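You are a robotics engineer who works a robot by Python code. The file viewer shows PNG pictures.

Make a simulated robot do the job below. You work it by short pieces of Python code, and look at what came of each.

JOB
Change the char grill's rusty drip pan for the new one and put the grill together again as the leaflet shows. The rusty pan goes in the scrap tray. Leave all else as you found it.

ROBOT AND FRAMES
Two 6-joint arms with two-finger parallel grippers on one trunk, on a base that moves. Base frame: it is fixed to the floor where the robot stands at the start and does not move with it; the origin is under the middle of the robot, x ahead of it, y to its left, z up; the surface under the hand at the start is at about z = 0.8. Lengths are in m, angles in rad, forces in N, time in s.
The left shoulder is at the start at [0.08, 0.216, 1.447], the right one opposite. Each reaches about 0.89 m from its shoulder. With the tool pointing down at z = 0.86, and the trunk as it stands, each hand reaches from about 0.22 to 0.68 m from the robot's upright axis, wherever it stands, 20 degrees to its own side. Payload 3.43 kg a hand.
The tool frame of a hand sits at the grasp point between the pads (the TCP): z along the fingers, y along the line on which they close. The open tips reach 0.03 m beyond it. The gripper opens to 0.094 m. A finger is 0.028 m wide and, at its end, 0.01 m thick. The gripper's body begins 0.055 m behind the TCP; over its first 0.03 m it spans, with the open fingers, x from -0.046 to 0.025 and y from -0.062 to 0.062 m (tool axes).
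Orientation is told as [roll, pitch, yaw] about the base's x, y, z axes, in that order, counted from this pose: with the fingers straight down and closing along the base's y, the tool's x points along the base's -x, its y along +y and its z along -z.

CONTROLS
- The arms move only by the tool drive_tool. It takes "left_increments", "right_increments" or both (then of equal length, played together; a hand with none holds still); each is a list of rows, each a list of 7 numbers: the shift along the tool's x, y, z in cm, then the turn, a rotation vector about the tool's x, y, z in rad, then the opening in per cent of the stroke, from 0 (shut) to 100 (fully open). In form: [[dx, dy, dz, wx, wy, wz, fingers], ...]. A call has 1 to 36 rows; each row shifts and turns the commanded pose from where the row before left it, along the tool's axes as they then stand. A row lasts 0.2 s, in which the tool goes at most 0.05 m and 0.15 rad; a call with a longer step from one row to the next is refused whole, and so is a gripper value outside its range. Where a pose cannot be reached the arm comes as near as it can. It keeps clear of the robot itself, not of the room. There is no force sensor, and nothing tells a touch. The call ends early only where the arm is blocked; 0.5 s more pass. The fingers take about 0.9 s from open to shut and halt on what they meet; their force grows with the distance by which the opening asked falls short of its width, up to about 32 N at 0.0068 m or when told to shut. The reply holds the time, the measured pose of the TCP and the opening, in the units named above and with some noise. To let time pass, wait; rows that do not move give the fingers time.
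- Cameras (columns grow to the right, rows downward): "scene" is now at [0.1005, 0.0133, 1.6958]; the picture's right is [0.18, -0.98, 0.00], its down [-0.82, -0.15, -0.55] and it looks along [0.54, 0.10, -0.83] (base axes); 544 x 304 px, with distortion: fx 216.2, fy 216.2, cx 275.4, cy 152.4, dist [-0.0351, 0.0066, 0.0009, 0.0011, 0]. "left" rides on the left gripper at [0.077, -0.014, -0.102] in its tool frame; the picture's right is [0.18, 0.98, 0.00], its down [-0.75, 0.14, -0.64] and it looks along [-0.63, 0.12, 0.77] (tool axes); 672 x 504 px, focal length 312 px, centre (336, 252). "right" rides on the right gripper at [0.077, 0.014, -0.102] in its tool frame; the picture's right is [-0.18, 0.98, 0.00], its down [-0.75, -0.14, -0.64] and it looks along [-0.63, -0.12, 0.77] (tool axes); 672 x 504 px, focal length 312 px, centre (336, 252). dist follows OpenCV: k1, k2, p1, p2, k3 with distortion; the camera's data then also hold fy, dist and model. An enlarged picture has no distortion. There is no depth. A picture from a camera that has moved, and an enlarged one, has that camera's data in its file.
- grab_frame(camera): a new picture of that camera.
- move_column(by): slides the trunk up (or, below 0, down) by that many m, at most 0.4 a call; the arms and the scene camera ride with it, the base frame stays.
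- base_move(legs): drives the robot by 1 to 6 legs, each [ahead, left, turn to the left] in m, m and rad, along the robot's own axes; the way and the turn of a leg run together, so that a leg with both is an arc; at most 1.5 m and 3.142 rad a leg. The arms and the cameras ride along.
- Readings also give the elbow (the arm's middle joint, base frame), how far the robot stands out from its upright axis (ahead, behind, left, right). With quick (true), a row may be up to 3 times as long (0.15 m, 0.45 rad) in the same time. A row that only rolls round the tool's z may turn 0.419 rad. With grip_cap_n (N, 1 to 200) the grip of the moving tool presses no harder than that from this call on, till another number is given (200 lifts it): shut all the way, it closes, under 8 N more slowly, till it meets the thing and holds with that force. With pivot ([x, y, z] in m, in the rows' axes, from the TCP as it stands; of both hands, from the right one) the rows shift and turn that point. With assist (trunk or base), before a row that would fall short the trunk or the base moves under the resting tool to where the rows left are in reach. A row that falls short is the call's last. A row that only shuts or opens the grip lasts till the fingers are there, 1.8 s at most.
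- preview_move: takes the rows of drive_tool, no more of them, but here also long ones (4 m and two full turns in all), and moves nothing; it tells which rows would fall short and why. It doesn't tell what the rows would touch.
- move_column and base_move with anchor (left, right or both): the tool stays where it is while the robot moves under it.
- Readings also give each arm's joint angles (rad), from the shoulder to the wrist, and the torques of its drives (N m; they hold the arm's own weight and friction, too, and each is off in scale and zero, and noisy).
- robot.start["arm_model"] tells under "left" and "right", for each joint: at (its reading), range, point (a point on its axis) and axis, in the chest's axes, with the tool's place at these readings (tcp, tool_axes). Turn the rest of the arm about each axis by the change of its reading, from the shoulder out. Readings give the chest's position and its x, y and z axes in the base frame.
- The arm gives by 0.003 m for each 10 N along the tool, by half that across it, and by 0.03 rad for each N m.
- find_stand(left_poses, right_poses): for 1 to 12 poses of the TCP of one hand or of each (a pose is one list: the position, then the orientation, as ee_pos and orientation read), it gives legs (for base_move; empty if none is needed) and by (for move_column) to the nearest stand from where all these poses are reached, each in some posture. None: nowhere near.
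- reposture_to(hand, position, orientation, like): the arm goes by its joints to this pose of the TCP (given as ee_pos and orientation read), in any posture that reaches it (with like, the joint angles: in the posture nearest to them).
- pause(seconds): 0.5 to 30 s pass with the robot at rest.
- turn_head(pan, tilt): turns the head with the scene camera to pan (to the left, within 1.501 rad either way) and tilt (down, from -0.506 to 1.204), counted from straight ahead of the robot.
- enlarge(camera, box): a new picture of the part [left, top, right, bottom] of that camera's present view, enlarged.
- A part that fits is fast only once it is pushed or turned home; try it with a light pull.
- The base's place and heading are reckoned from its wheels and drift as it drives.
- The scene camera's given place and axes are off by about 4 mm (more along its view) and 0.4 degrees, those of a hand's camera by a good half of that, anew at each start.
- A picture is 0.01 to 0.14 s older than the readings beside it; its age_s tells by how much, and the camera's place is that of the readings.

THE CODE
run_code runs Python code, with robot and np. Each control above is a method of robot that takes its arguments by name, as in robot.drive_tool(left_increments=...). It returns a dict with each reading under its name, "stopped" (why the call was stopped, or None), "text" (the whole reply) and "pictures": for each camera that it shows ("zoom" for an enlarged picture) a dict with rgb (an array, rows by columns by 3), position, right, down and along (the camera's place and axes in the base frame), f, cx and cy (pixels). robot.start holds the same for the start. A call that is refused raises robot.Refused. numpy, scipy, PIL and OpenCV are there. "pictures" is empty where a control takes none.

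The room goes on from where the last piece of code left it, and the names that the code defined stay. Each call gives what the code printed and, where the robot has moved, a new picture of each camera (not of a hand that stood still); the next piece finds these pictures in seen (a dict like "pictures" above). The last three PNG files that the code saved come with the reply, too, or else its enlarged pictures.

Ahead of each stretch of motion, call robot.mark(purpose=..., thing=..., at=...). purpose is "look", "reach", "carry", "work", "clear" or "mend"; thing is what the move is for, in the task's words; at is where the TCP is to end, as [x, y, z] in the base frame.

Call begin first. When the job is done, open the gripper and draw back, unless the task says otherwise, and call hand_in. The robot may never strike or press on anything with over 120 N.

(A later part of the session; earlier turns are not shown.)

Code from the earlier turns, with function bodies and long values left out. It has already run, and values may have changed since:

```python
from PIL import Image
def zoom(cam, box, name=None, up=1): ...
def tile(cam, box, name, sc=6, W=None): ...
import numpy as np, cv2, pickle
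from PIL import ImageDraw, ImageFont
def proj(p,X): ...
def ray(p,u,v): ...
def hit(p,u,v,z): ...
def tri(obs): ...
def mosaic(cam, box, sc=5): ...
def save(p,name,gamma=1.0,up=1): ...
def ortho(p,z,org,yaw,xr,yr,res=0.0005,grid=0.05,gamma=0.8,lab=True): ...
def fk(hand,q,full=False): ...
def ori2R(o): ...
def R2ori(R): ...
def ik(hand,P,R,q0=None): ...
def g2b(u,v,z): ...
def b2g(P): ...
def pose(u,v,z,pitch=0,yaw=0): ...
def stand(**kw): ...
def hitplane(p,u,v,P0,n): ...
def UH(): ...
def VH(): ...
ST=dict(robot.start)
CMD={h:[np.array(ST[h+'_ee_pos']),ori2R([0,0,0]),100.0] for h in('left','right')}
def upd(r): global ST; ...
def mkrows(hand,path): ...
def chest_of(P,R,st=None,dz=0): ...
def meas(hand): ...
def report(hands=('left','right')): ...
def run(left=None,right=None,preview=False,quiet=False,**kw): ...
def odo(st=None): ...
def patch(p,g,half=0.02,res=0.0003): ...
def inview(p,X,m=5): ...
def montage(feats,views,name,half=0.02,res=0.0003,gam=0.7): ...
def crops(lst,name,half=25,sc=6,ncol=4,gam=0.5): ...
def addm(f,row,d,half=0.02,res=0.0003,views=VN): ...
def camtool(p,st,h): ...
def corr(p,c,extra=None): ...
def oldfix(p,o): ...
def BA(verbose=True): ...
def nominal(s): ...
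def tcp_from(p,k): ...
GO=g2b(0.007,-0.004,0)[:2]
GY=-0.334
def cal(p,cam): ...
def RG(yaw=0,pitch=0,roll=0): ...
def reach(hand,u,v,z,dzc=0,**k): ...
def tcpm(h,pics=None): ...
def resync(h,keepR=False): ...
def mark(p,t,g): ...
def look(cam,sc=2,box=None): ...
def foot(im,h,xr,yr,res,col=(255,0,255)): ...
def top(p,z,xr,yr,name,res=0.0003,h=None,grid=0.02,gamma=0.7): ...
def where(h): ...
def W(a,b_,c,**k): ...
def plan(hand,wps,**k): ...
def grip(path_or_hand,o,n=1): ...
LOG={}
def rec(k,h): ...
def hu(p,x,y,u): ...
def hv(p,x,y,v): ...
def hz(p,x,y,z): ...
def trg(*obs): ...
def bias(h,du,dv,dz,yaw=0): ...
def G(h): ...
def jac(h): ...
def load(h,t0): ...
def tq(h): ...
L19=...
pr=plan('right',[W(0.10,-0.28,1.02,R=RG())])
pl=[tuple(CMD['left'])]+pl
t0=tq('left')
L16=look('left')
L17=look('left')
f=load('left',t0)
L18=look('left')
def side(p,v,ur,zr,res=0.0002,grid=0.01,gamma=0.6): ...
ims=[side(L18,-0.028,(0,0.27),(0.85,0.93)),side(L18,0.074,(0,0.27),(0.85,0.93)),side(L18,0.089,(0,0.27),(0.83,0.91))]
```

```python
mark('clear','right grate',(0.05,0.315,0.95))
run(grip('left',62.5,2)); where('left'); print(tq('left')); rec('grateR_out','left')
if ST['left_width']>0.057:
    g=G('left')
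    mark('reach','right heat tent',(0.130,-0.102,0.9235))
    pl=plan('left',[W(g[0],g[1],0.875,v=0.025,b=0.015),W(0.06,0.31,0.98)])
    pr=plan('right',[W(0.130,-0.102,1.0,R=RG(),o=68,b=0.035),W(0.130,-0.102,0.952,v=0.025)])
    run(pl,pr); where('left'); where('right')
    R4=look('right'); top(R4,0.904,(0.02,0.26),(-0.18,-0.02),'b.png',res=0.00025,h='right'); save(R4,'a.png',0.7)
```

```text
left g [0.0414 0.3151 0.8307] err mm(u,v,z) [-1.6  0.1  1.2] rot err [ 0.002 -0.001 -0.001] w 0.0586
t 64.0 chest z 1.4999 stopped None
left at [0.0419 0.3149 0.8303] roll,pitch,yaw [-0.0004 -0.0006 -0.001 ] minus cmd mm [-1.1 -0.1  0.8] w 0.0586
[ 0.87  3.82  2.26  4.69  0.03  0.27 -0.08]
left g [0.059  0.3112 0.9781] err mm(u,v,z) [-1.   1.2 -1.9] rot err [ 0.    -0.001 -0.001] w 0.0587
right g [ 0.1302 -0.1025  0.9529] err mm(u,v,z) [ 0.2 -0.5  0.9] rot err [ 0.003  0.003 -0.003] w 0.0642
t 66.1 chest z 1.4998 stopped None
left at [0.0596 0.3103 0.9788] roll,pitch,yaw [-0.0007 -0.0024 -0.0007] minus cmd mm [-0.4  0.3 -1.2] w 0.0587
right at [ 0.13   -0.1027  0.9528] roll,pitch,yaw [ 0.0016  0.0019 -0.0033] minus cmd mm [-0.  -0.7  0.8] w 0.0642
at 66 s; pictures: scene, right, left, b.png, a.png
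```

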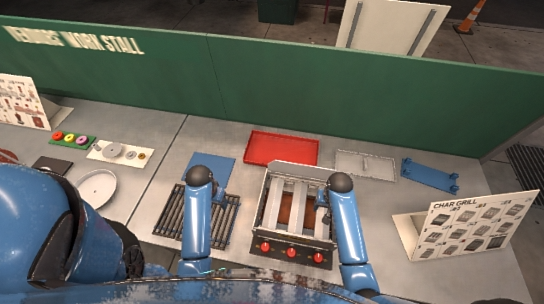

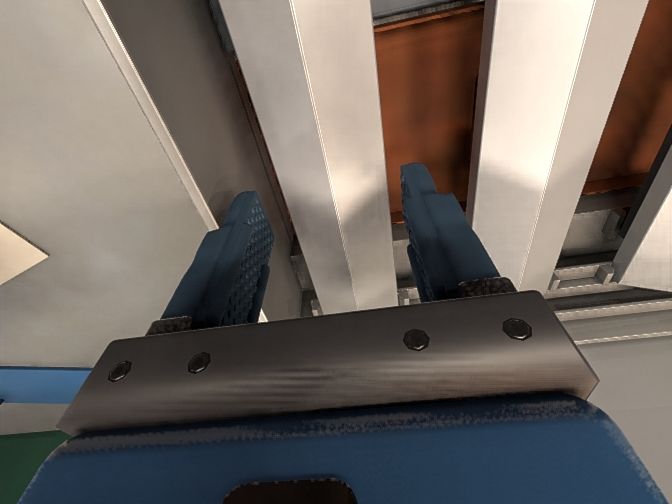

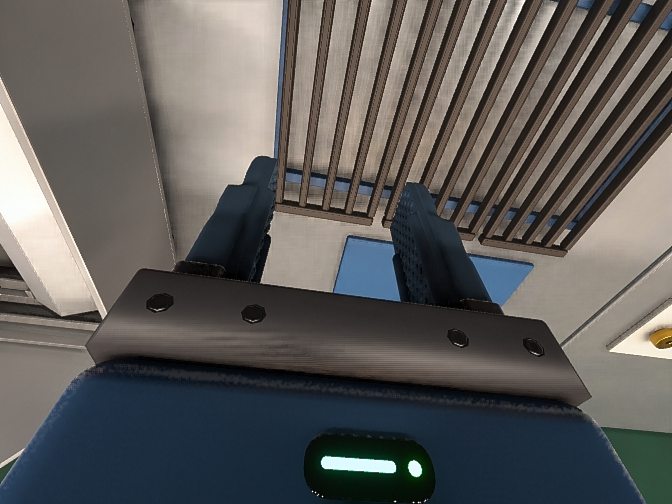

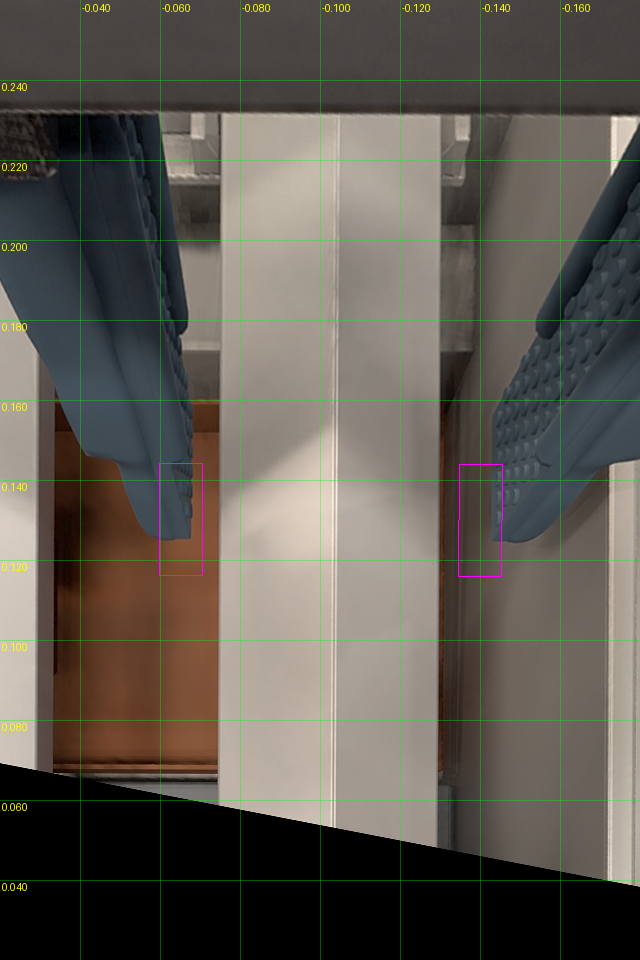

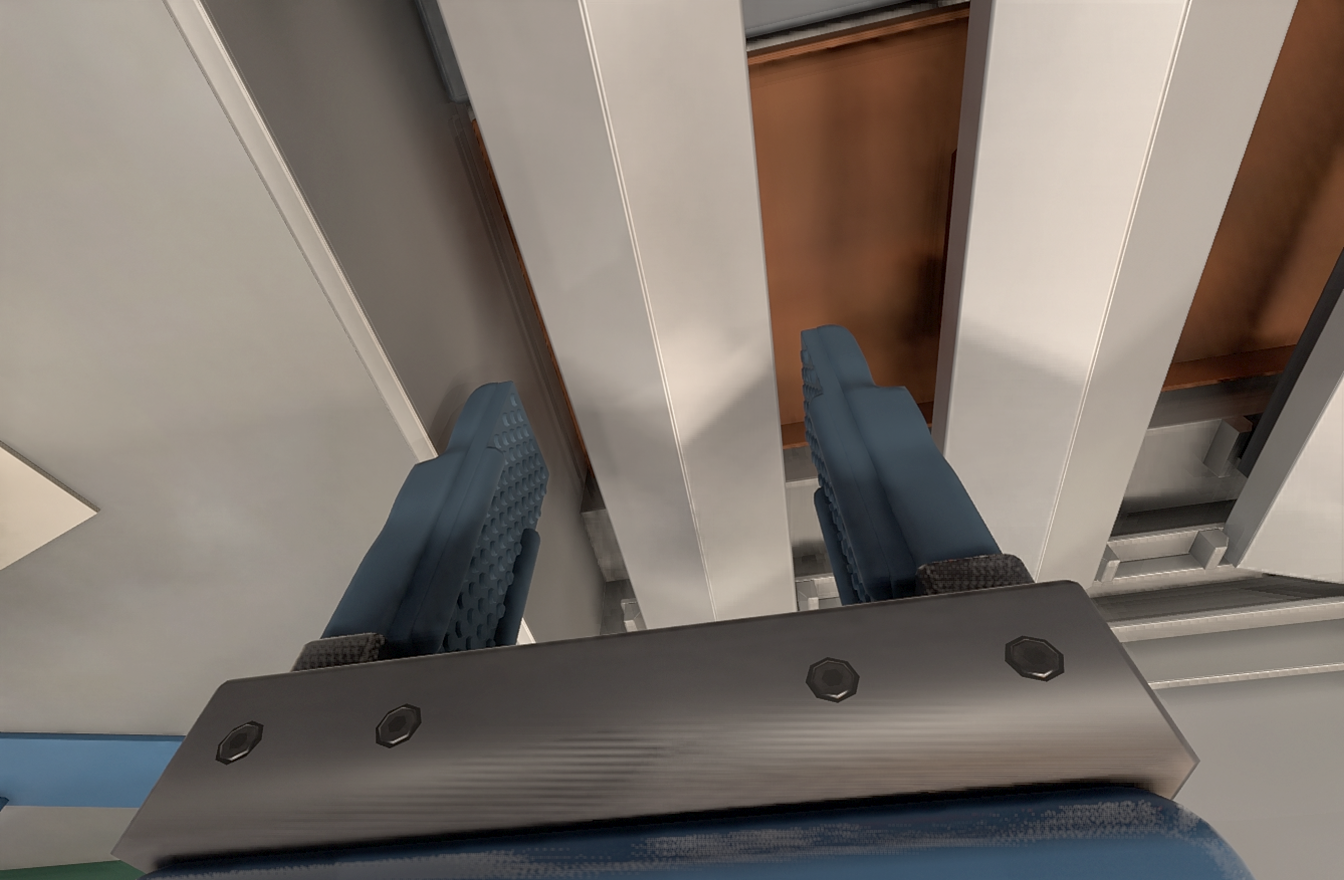

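```python
run(plan('right',[W(0.130,-0.1017,0.9232,R=RG(0.001,-0.001),v=0.012)])); where('right'); t0=tq('right')
run(right=grip('right',0,2)) if False else None
```

```text
Traceback (most recent call last):
  File "code46", line 2, in <module>
    run(plan('right',[W(0.130,-0.1017,0.9232,R=RG(0.001,-0.001),v=0.012)])); where('right'); t0=tq('right')
    ~~~^^^^^^^^^^^^^^^^^^^^^^^^^^^^^^^^^^^^^^^^^^^^^^^^^^^^^^^^^^^^^^^^^^^^
  File "code11", line 65, in run
    r=upd(robot.drive_tool(**{h+'_increments':mkrows(h,p[i:i+36]) for h,p in paths.items()},**kw))
          ~~~~~~~~~~~~~~~~^^^^^^^^^^^^^^^^^^^^^^^^^^^^^^^^^^^^^^^^^^^^^^^^^^^^^^^^^^^^^^^^^^^^^^^
Refused: row 1 steps farther than a row can; nothing moved
at 66 s; pictures: scene
```

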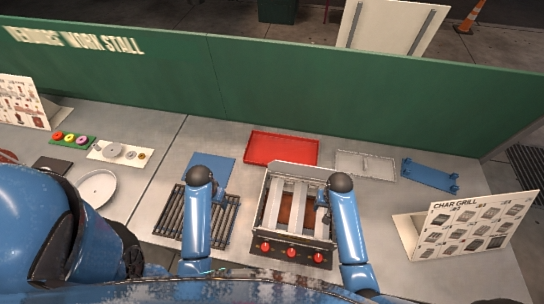

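```python
def go(h,path,**k):
    r=run(**{h:path},quiet=True,**k)
    if not k.get('preview'):
        g=where(h); print('  t',ST['time_s'],'stopped',ST['stopped'],'tq',tq(h)); return g
def mv(h,wps,**k): return go(h,plan(h,wps,**k))
mv('right',[W(0.130,-0.1017,0.9232,R=RG(0.001,-0.001),v=0.012)]); t0=tq('right')
go('right',grip('right',0,2)); load('right',t0); rec('tentR_in','right'); R5=look('right')
mv('right',[W(0.130,-0.1017,0.9292,v=0.004)]); load('right',t0)
R6=look('right'); save(R5,'a.png',0.7); save(R6,'b.png',0.7)
```

```text
right at [ 0.1296 -0.1015  0.9226] roll,pitch,yaw [ 0.0028  0.0017 -0.0019] minus cmd mm [-0.4  0.2 -0.6] w 0.0642
  t 67.2 stopped None tq [ 0.73  9.6   0.76  5.9   0.1  -0.09 -0.11]
right at [ 0.1291 -0.1016  0.9223] roll,pitch,yaw [ 0.0028  0.0018 -0.0019] minus cmd mm [-0.9  0.1 -0.9] w 0.0557
  t 68.5 stopped None tq [ 0.43  9.39  0.95  6.38  0.15 -0.03 -0.09]
  load [-2.17  0.4   1.38 -0.02 -0.49 -0.02] fz only 0.4 dtq [-0.3  -0.21  0.48  0.05  0.06  0.02]
right at [ 0.1288 -0.1023  0.9273] roll,pitch,yaw [ 0.0026  0.0039 -0.0027] minus cmd mm [-1.2 -0.6 -1.9] w 0.0557
  t 69.4 stopped None tq [ 0.19 10.82  0.55  6.97  0.08 -0.07  0.01]
  load [-0.31  1.89  3.28 -0.39 -0.08 -0.12] fz only 3.4 dtq [-0.54  1.22  1.07 -0.02  0.02  0.12]
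at 69 s; pictures: scene, right, a.png, b.png
```

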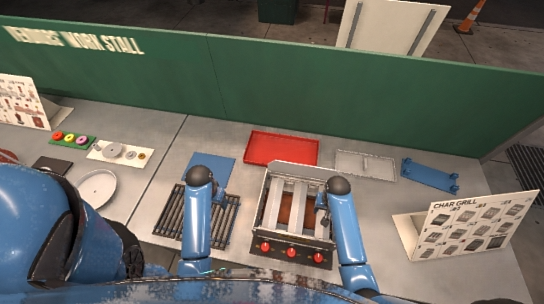

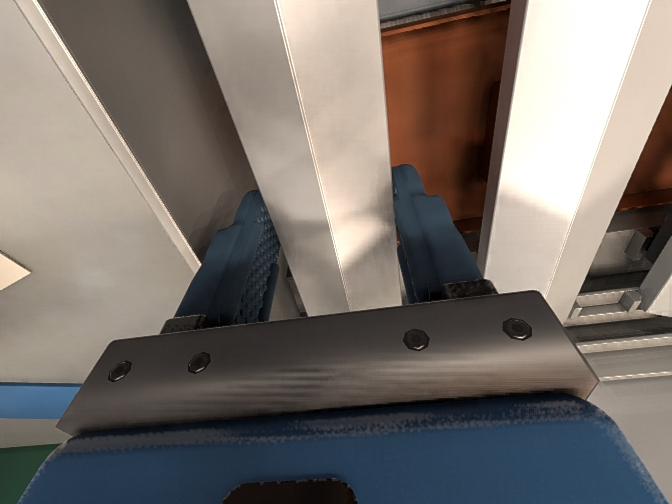

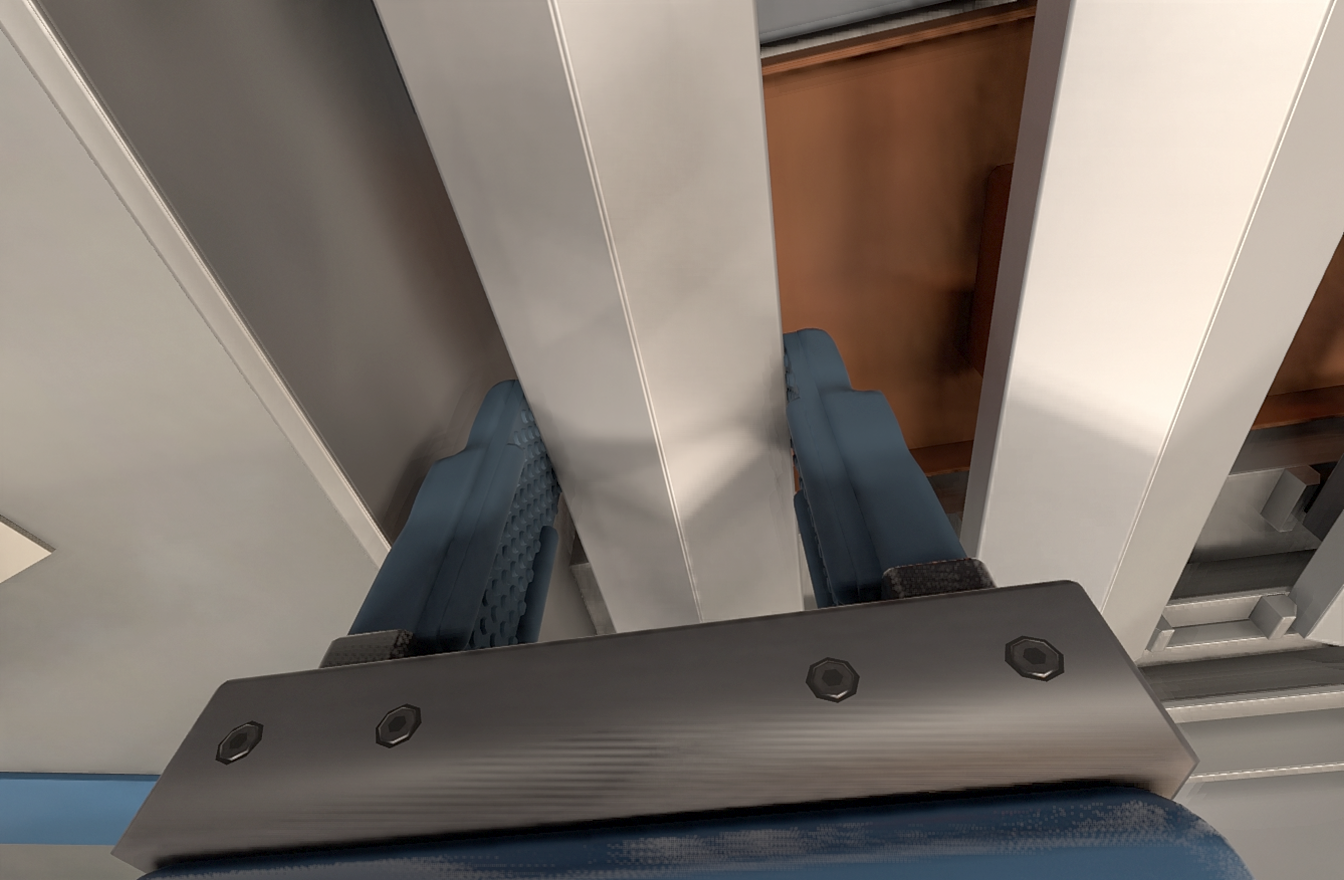

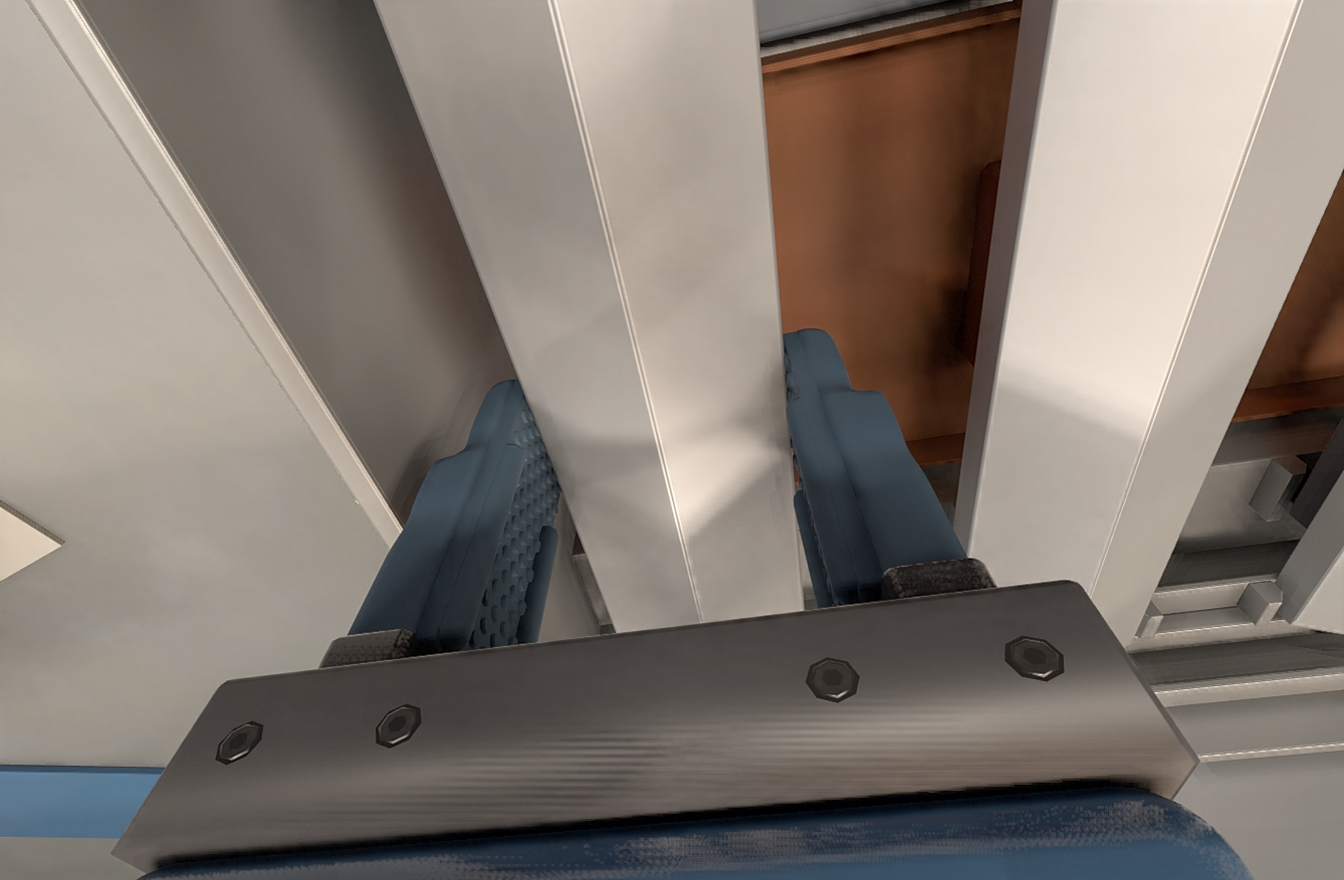

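```python
mark('carry','right heat tent',(0.025,-0.381,0.831))
mv('right',[W(0.1302,-0.1017,0.962,v=0.008)],acc=0.006); f=load('right',t0)
R7=look('right'); save(R7,'a.png',0.7)
if ST['right_width']>0.054:
    mv('right',[W(0.129,-0.103,0.99,v=0.02,b=0.02),W(0.07,-0.25,0.985,b=0.05),W(0.025,-0.381,0.89,R=RG(),b=0.04),W(0.025,-0.381,0.845,v=0.025,b=0),W(0.025,-0.381,0.8325,v=0.007)],acc=0.012,vend=0.003)
    R8=look('right'); save(R8,'b.png',0.7)
    S10=look('scene'); top(S10,0.88,(-0.02,0.28),(-0.17,0.17),'c.png',res=0.0003)
```

```text
right at [ 0.1293 -0.1017  0.9615] roll,pitch,yaw [ 0.0018  0.0028 -0.003 ] minus cmd mm [-0.9  0.  -0.5] w 0.0557
  t 70.9 stopped None tq [ 0.14 11.7   1.01  6.18  0.05 -0.01 -0.06]
  load [ 4.3   3.04  1.09 -0.64  0.79 -0.05] fz only 3.7 dtq [-0.59  2.1   0.28 -0.05  0.08  0.05]
right at [ 0.0243 -0.3815  0.8321] roll,pitch,yaw [ 0.0025  0.0028 -0.0022] minus cmd mm [-0.7 -0.5 -0.4] w 0.0557
  t 74.3 stopped None tq [-0.06  9.27  0.95  5.55  0.04  0.01 -0.02]
at 74 s; pictures: scene, right, a.png, b.png, c.png
```

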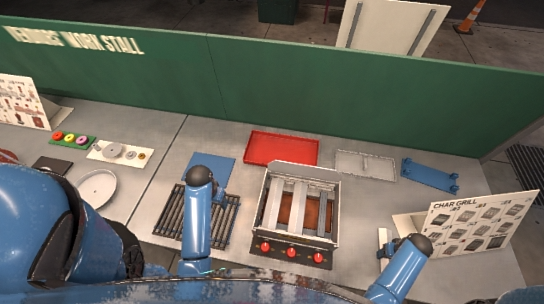

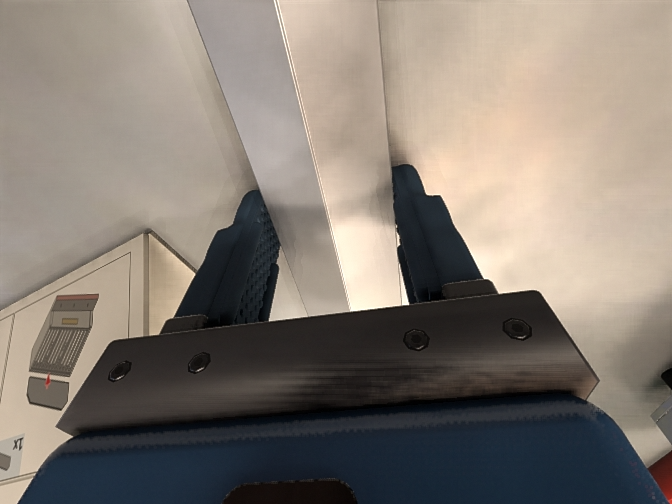

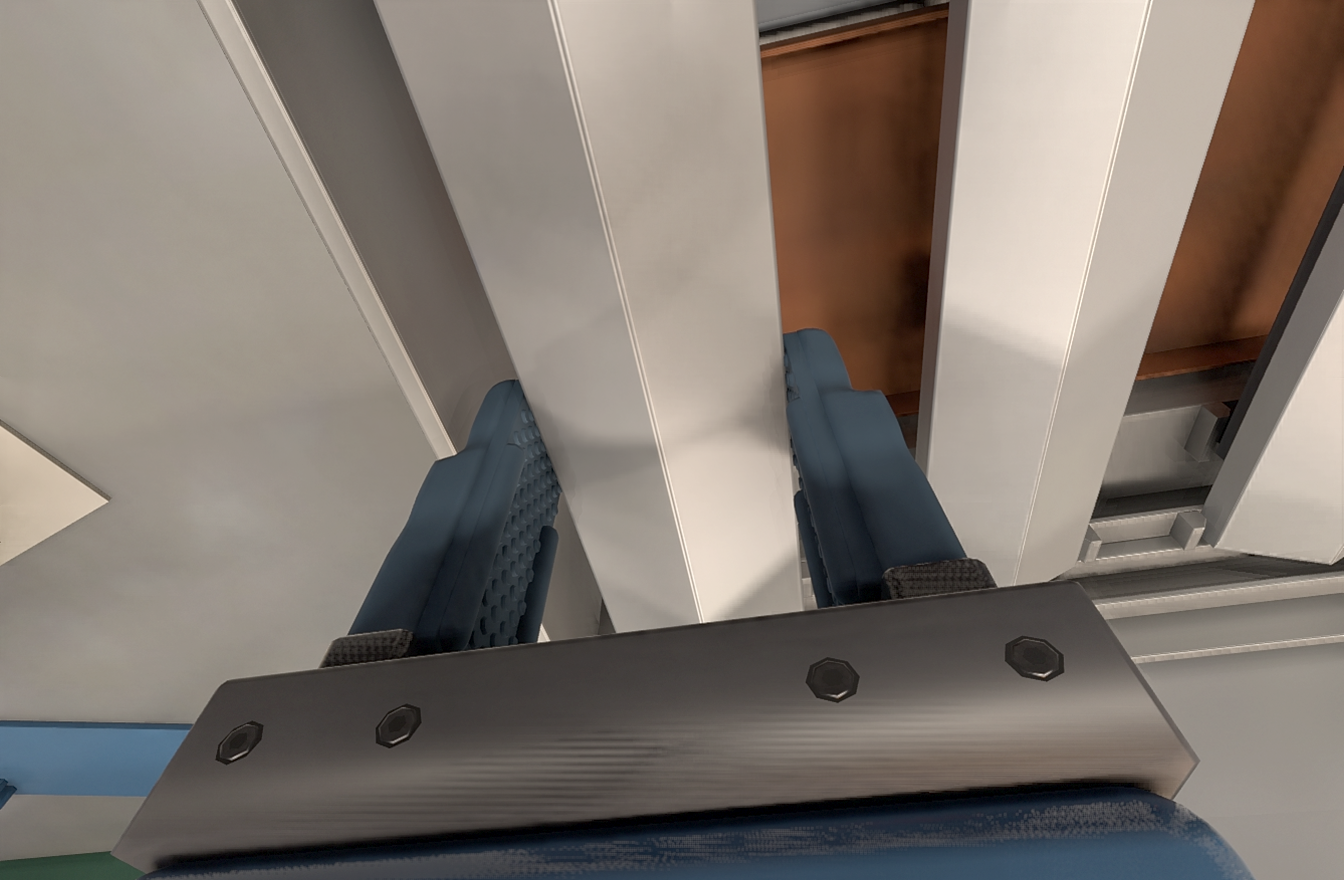

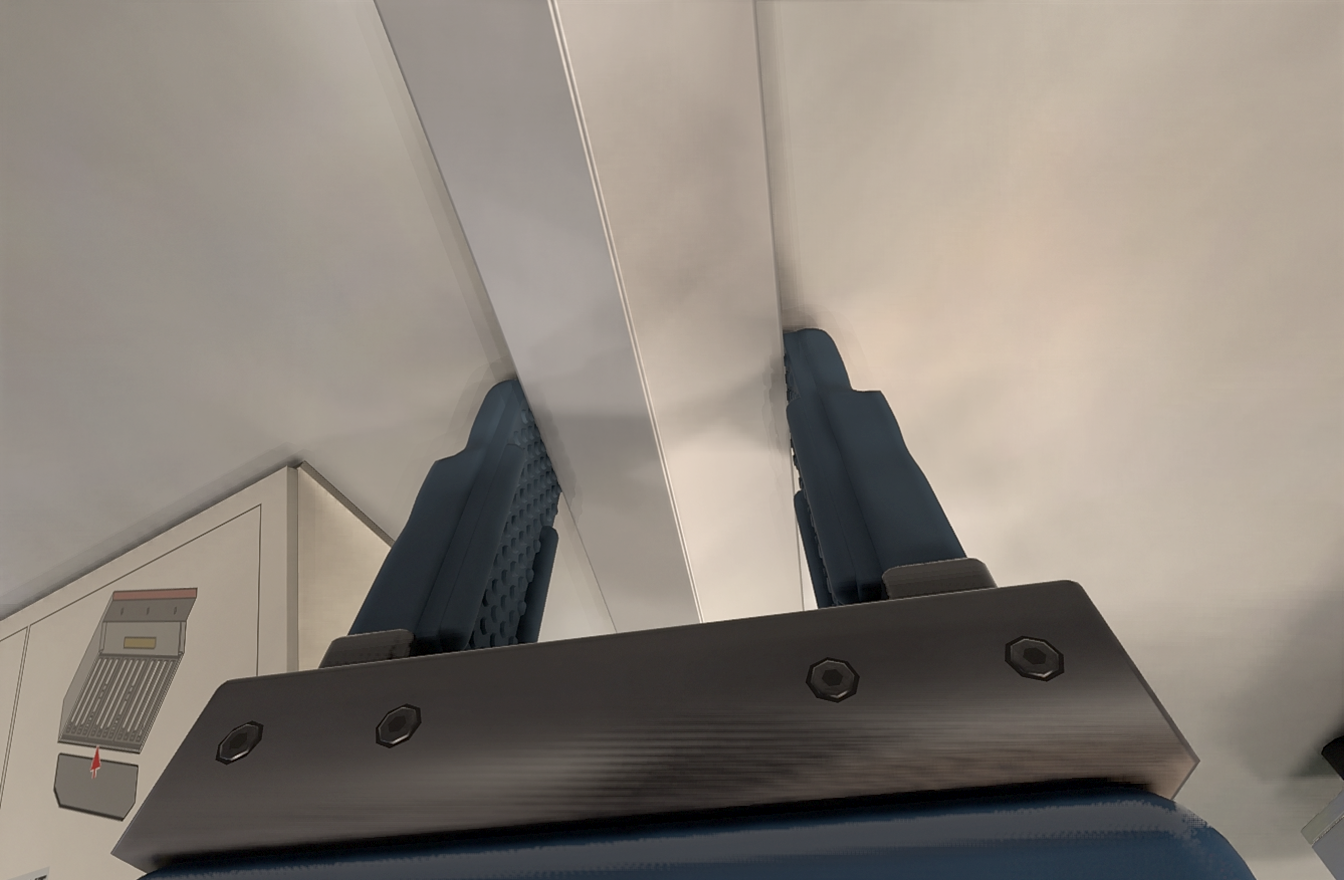

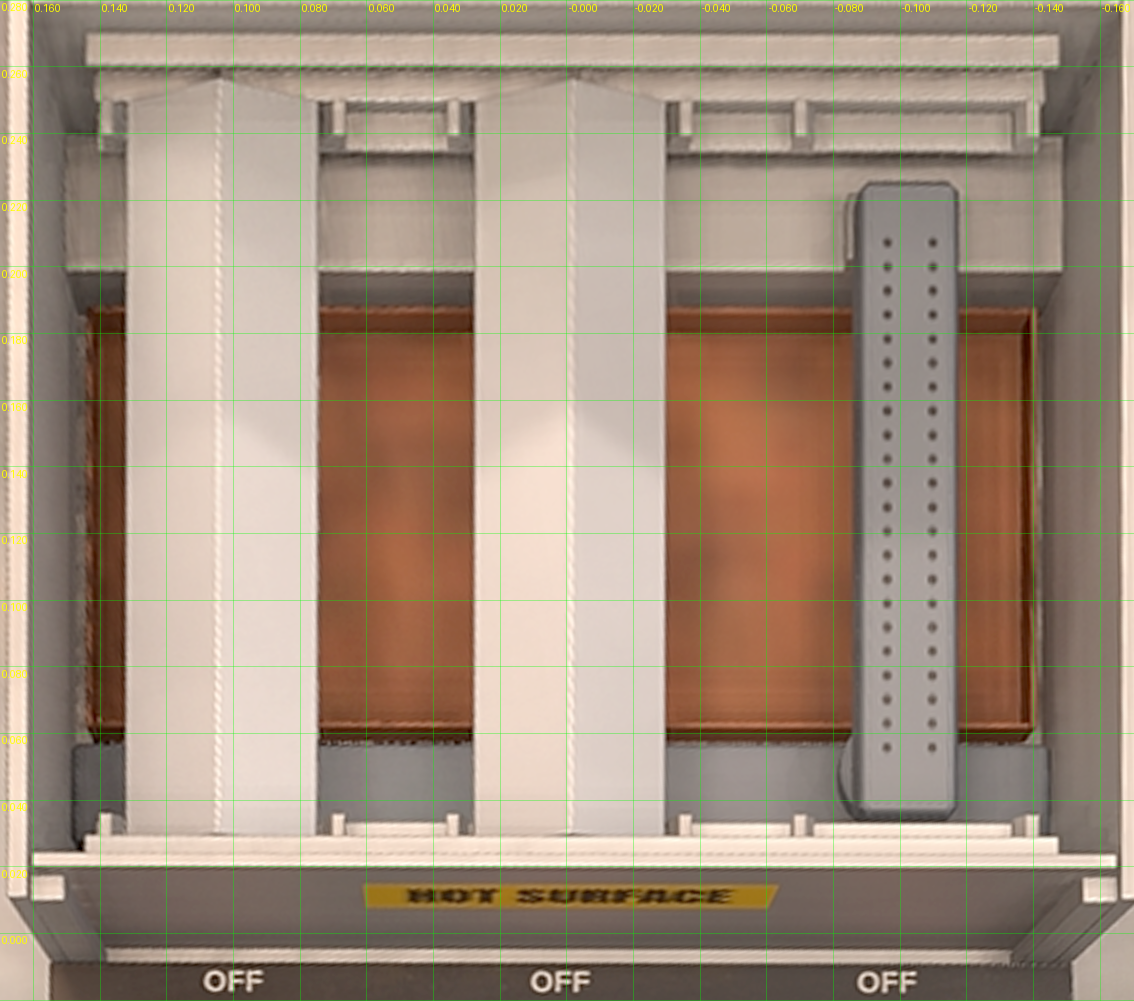

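```python
bias('right',-0.0006,-0.0003,-0.0005,-0.002)
mark('clear','right heat tent',(0.025,-0.381,0.87))
g=G('right'); p=plan('right',[W(g[0],g[1],0.8302)]); go('right',p); rec('tentR_out','right')
go('right',grip('right',68,2)); save(look('right'),'a.png',0.7)
if ST['right_width']>0.062:
    mark('reach','middle heat tent',(0.130,0,0.9225))
    mv('right',[W(g[0],g[1],0.875,v=0.03,b=0.015),W(0.06,-0.27,1.0,b=0.06),W(0.130,0,1.0,R=RG(0,-0.002,-0.002),b=0.035),W(0.130,0,0.952,v=0.025)])
    R9=look('right'); top(R9,0.904,(0.02,0.26),(-0.08,0.08),'b.png',res=0.00025,h='right'); save(R9,'c.png',0.7)
```

```text
right at [ 0.0236 -0.3808  0.8312] roll,pitch,yaw [ 0.002   0.0024 -0.0031] minus cmd mm [-0.8  0.5  1. ] w 0.0557
  t 74.9 stopped None tq [ 0.8   8.92  1.07  4.9   0.21  0.1  -0.18]
right at [ 0.0244 -0.3822  0.8301] roll,pitch,yaw [ 0.0023  0.0026 -0.0021] minus cmd mm [-0.  -0.9 -0.1] w 0.0636
  t 75.9 stopped None tq [ 0.82  7.65  0.85  5.32  0.07 -0.07 -0.14]
right at [0.1278 0.0012 0.9517] roll,pitch,yaw [-0.0016 -0.0009  0.004 ] minus cmd mm [-2.2  1.2 -0.3] w 0.0636
  t 79.5 stopped None tq [ 0.89 11.35  1.24  6.26  0.1  -0.02 -0.12]
at 79 s; pictures: scene, right, a.png, b.png, c.png
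```

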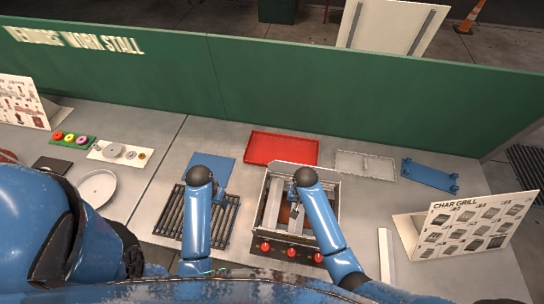

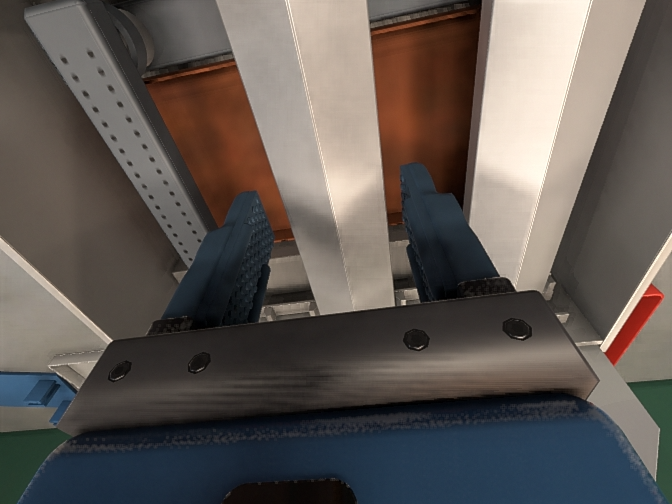

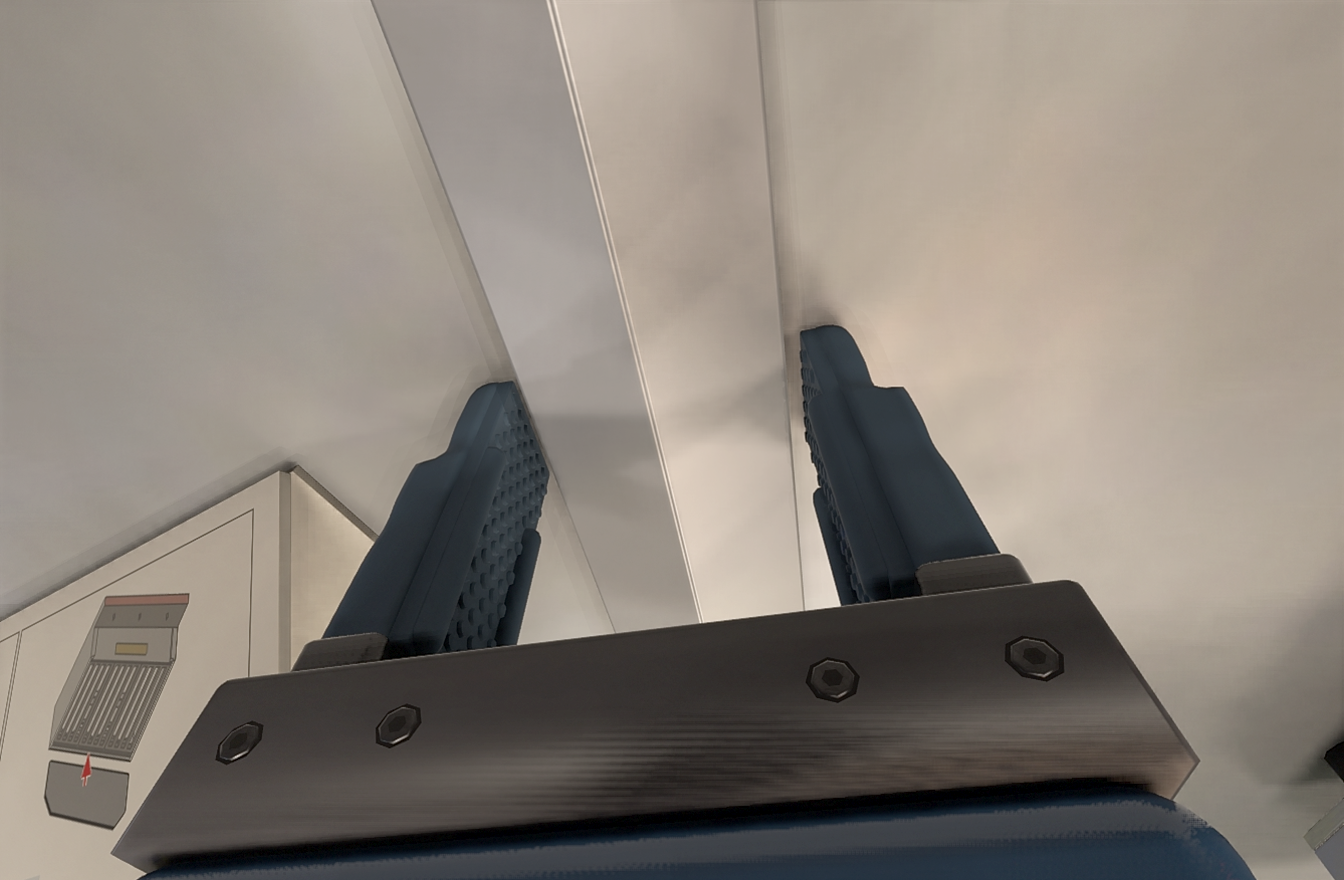

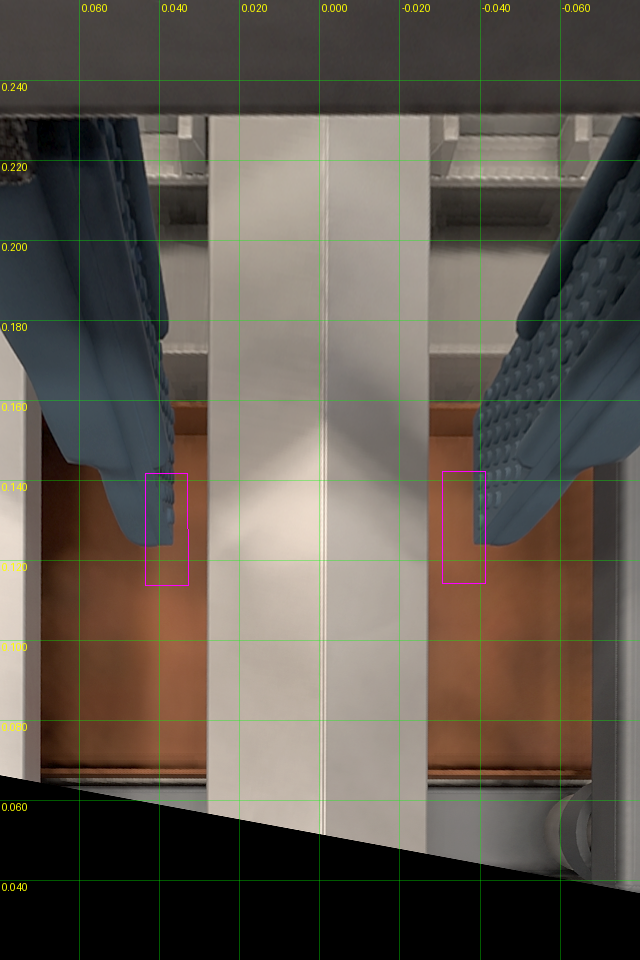

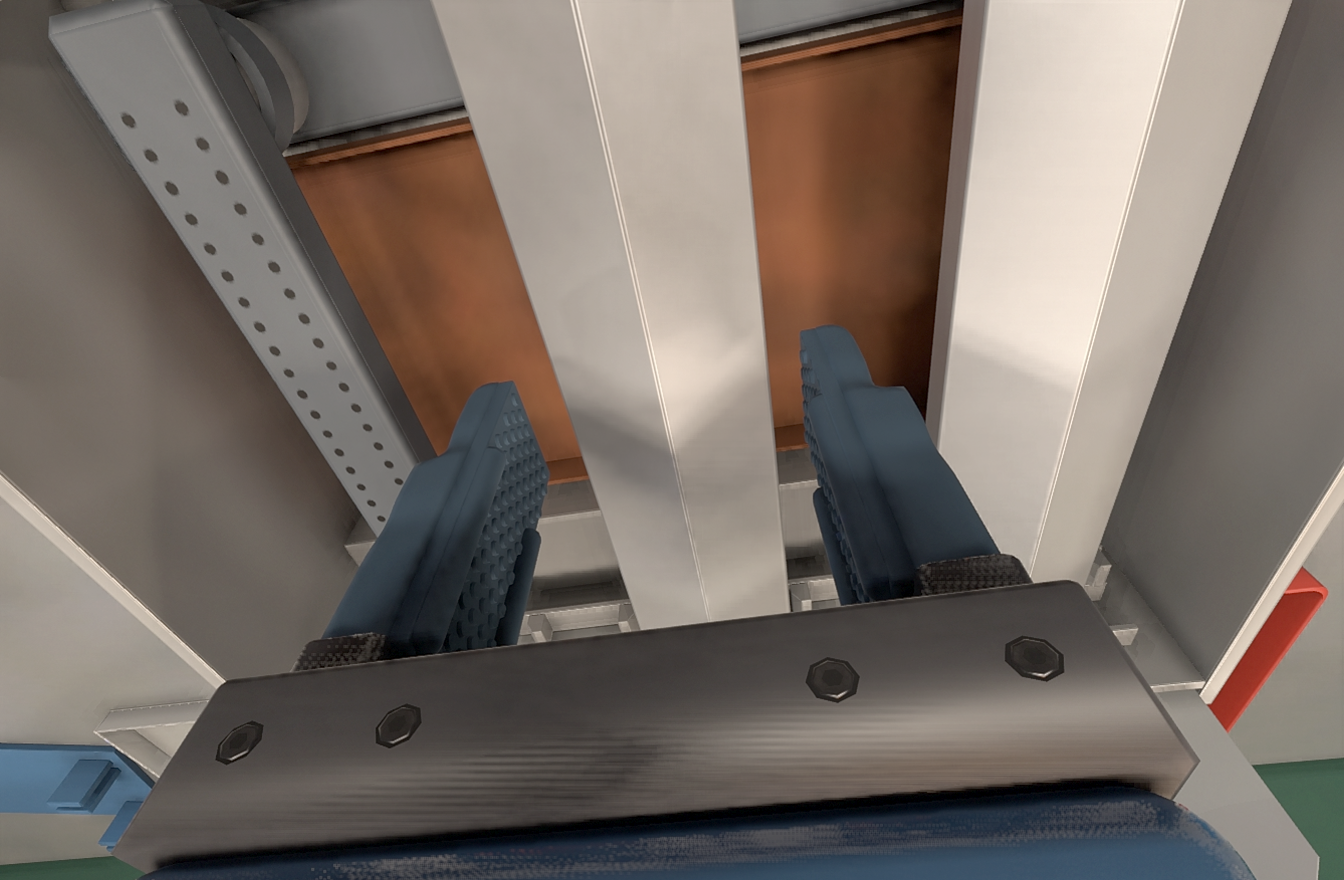

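```python
def take(h,key,tgt,R,zclear,wmin,vlift=0.008):
    """sink, shut, lift slowly straight up; True if the part is still in the fingers"""
    global t0
    p=plan(h,[W(*tgt,R=R,v=0.012)]); go(h,p); t0=tq(h)
    go(h,grip(h,0,2)); rec(key,h); LOG[key]['pic']=look(h)
    if ST[h+'_width']<wmin: return False
    mv(h,[W(tgt[0],tgt[1],tgt[2]+0.007,v=0.0035,b=0),W(tgt[0],tgt[1],zclear,v=vlift)],acc=0.006); load(h,t0)
    return ST[h+'_width']>wmin
ok=take('right','tentM_in',(0.1312,-0.0005,0.9228),RG(-0.003,-0.002,-0.001),0.962,0.054)
save(LOG['tentM_in']['pic'],'a.png',0.7); save(look('right'),'b.png',0.7)
if ok:
    mark('carry','middle heat tent',(0.025,-0.303,0.831))
    mv('right',[W(0.130,-0.002,0.99,v=0.02,b=0.02),W(0.07,-0.24,0.985,b=0.04),W(0.025,-0.303,0.90,R=RG(0,-0.002,-0.002),b=0.04),W(0.025,-0.303,0.845,v=0.025,b=0),W(0.025,-0.303,0.8304,v=0.007)],acc=0.012,vend=0.003)
    save(look('right'),'c.png',0.7)
```

```text
right at [ 0.1304 -0.0008  0.9229] roll,pitch,yaw [-0.001  -0.0006  0.0031] minus cmd mm [-0.8 -0.3  0.1] w 0.0636
  t 80.4 stopped None tq [-0.03 11.54  1.18  6.19  0.08 -0.02 -0.07]
right at [ 0.1304 -0.0007  0.923 ] roll,pitch,yaw [-0.0004 -0.0008  0.0032] minus cmd mm [-0.8 -0.2  0.2] w 0.0557
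  t 81.7 stopped None tq [ 0.91 12.17  0.45  5.57  0.12 -0.04 -0.09]
right at [0.1303 0.0006 0.9628] roll,pitch,yaw [-0.0003 -0.0001  0.0036] minus cmd mm [-0.9  1.1  0.8] w 0.0557
  t 83.7 stopped None tq [ 0.48 13.16  0.72  6.2   0.06 -0.09 -0.06]
  load [ 4.45  1.03  0.61 -0.26  0.96 -0.01] fz only 2.5 dtq [ 0.51  1.62  0.01 -0.02 -0.07  0.01]
right at [ 0.0246 -0.304   0.8335] roll,pitch,yaw [-0.0006  0.      0.0031] minus cmd mm [-0.4 -1.   3.1] w 0.0557
  t 87.2 stopped None tq [ 1.    6.33  1.01  4.3   0.21  0.04 -0.1 ]
at 87 s; pictures: scene, right, a.png, b.png, c.png
```

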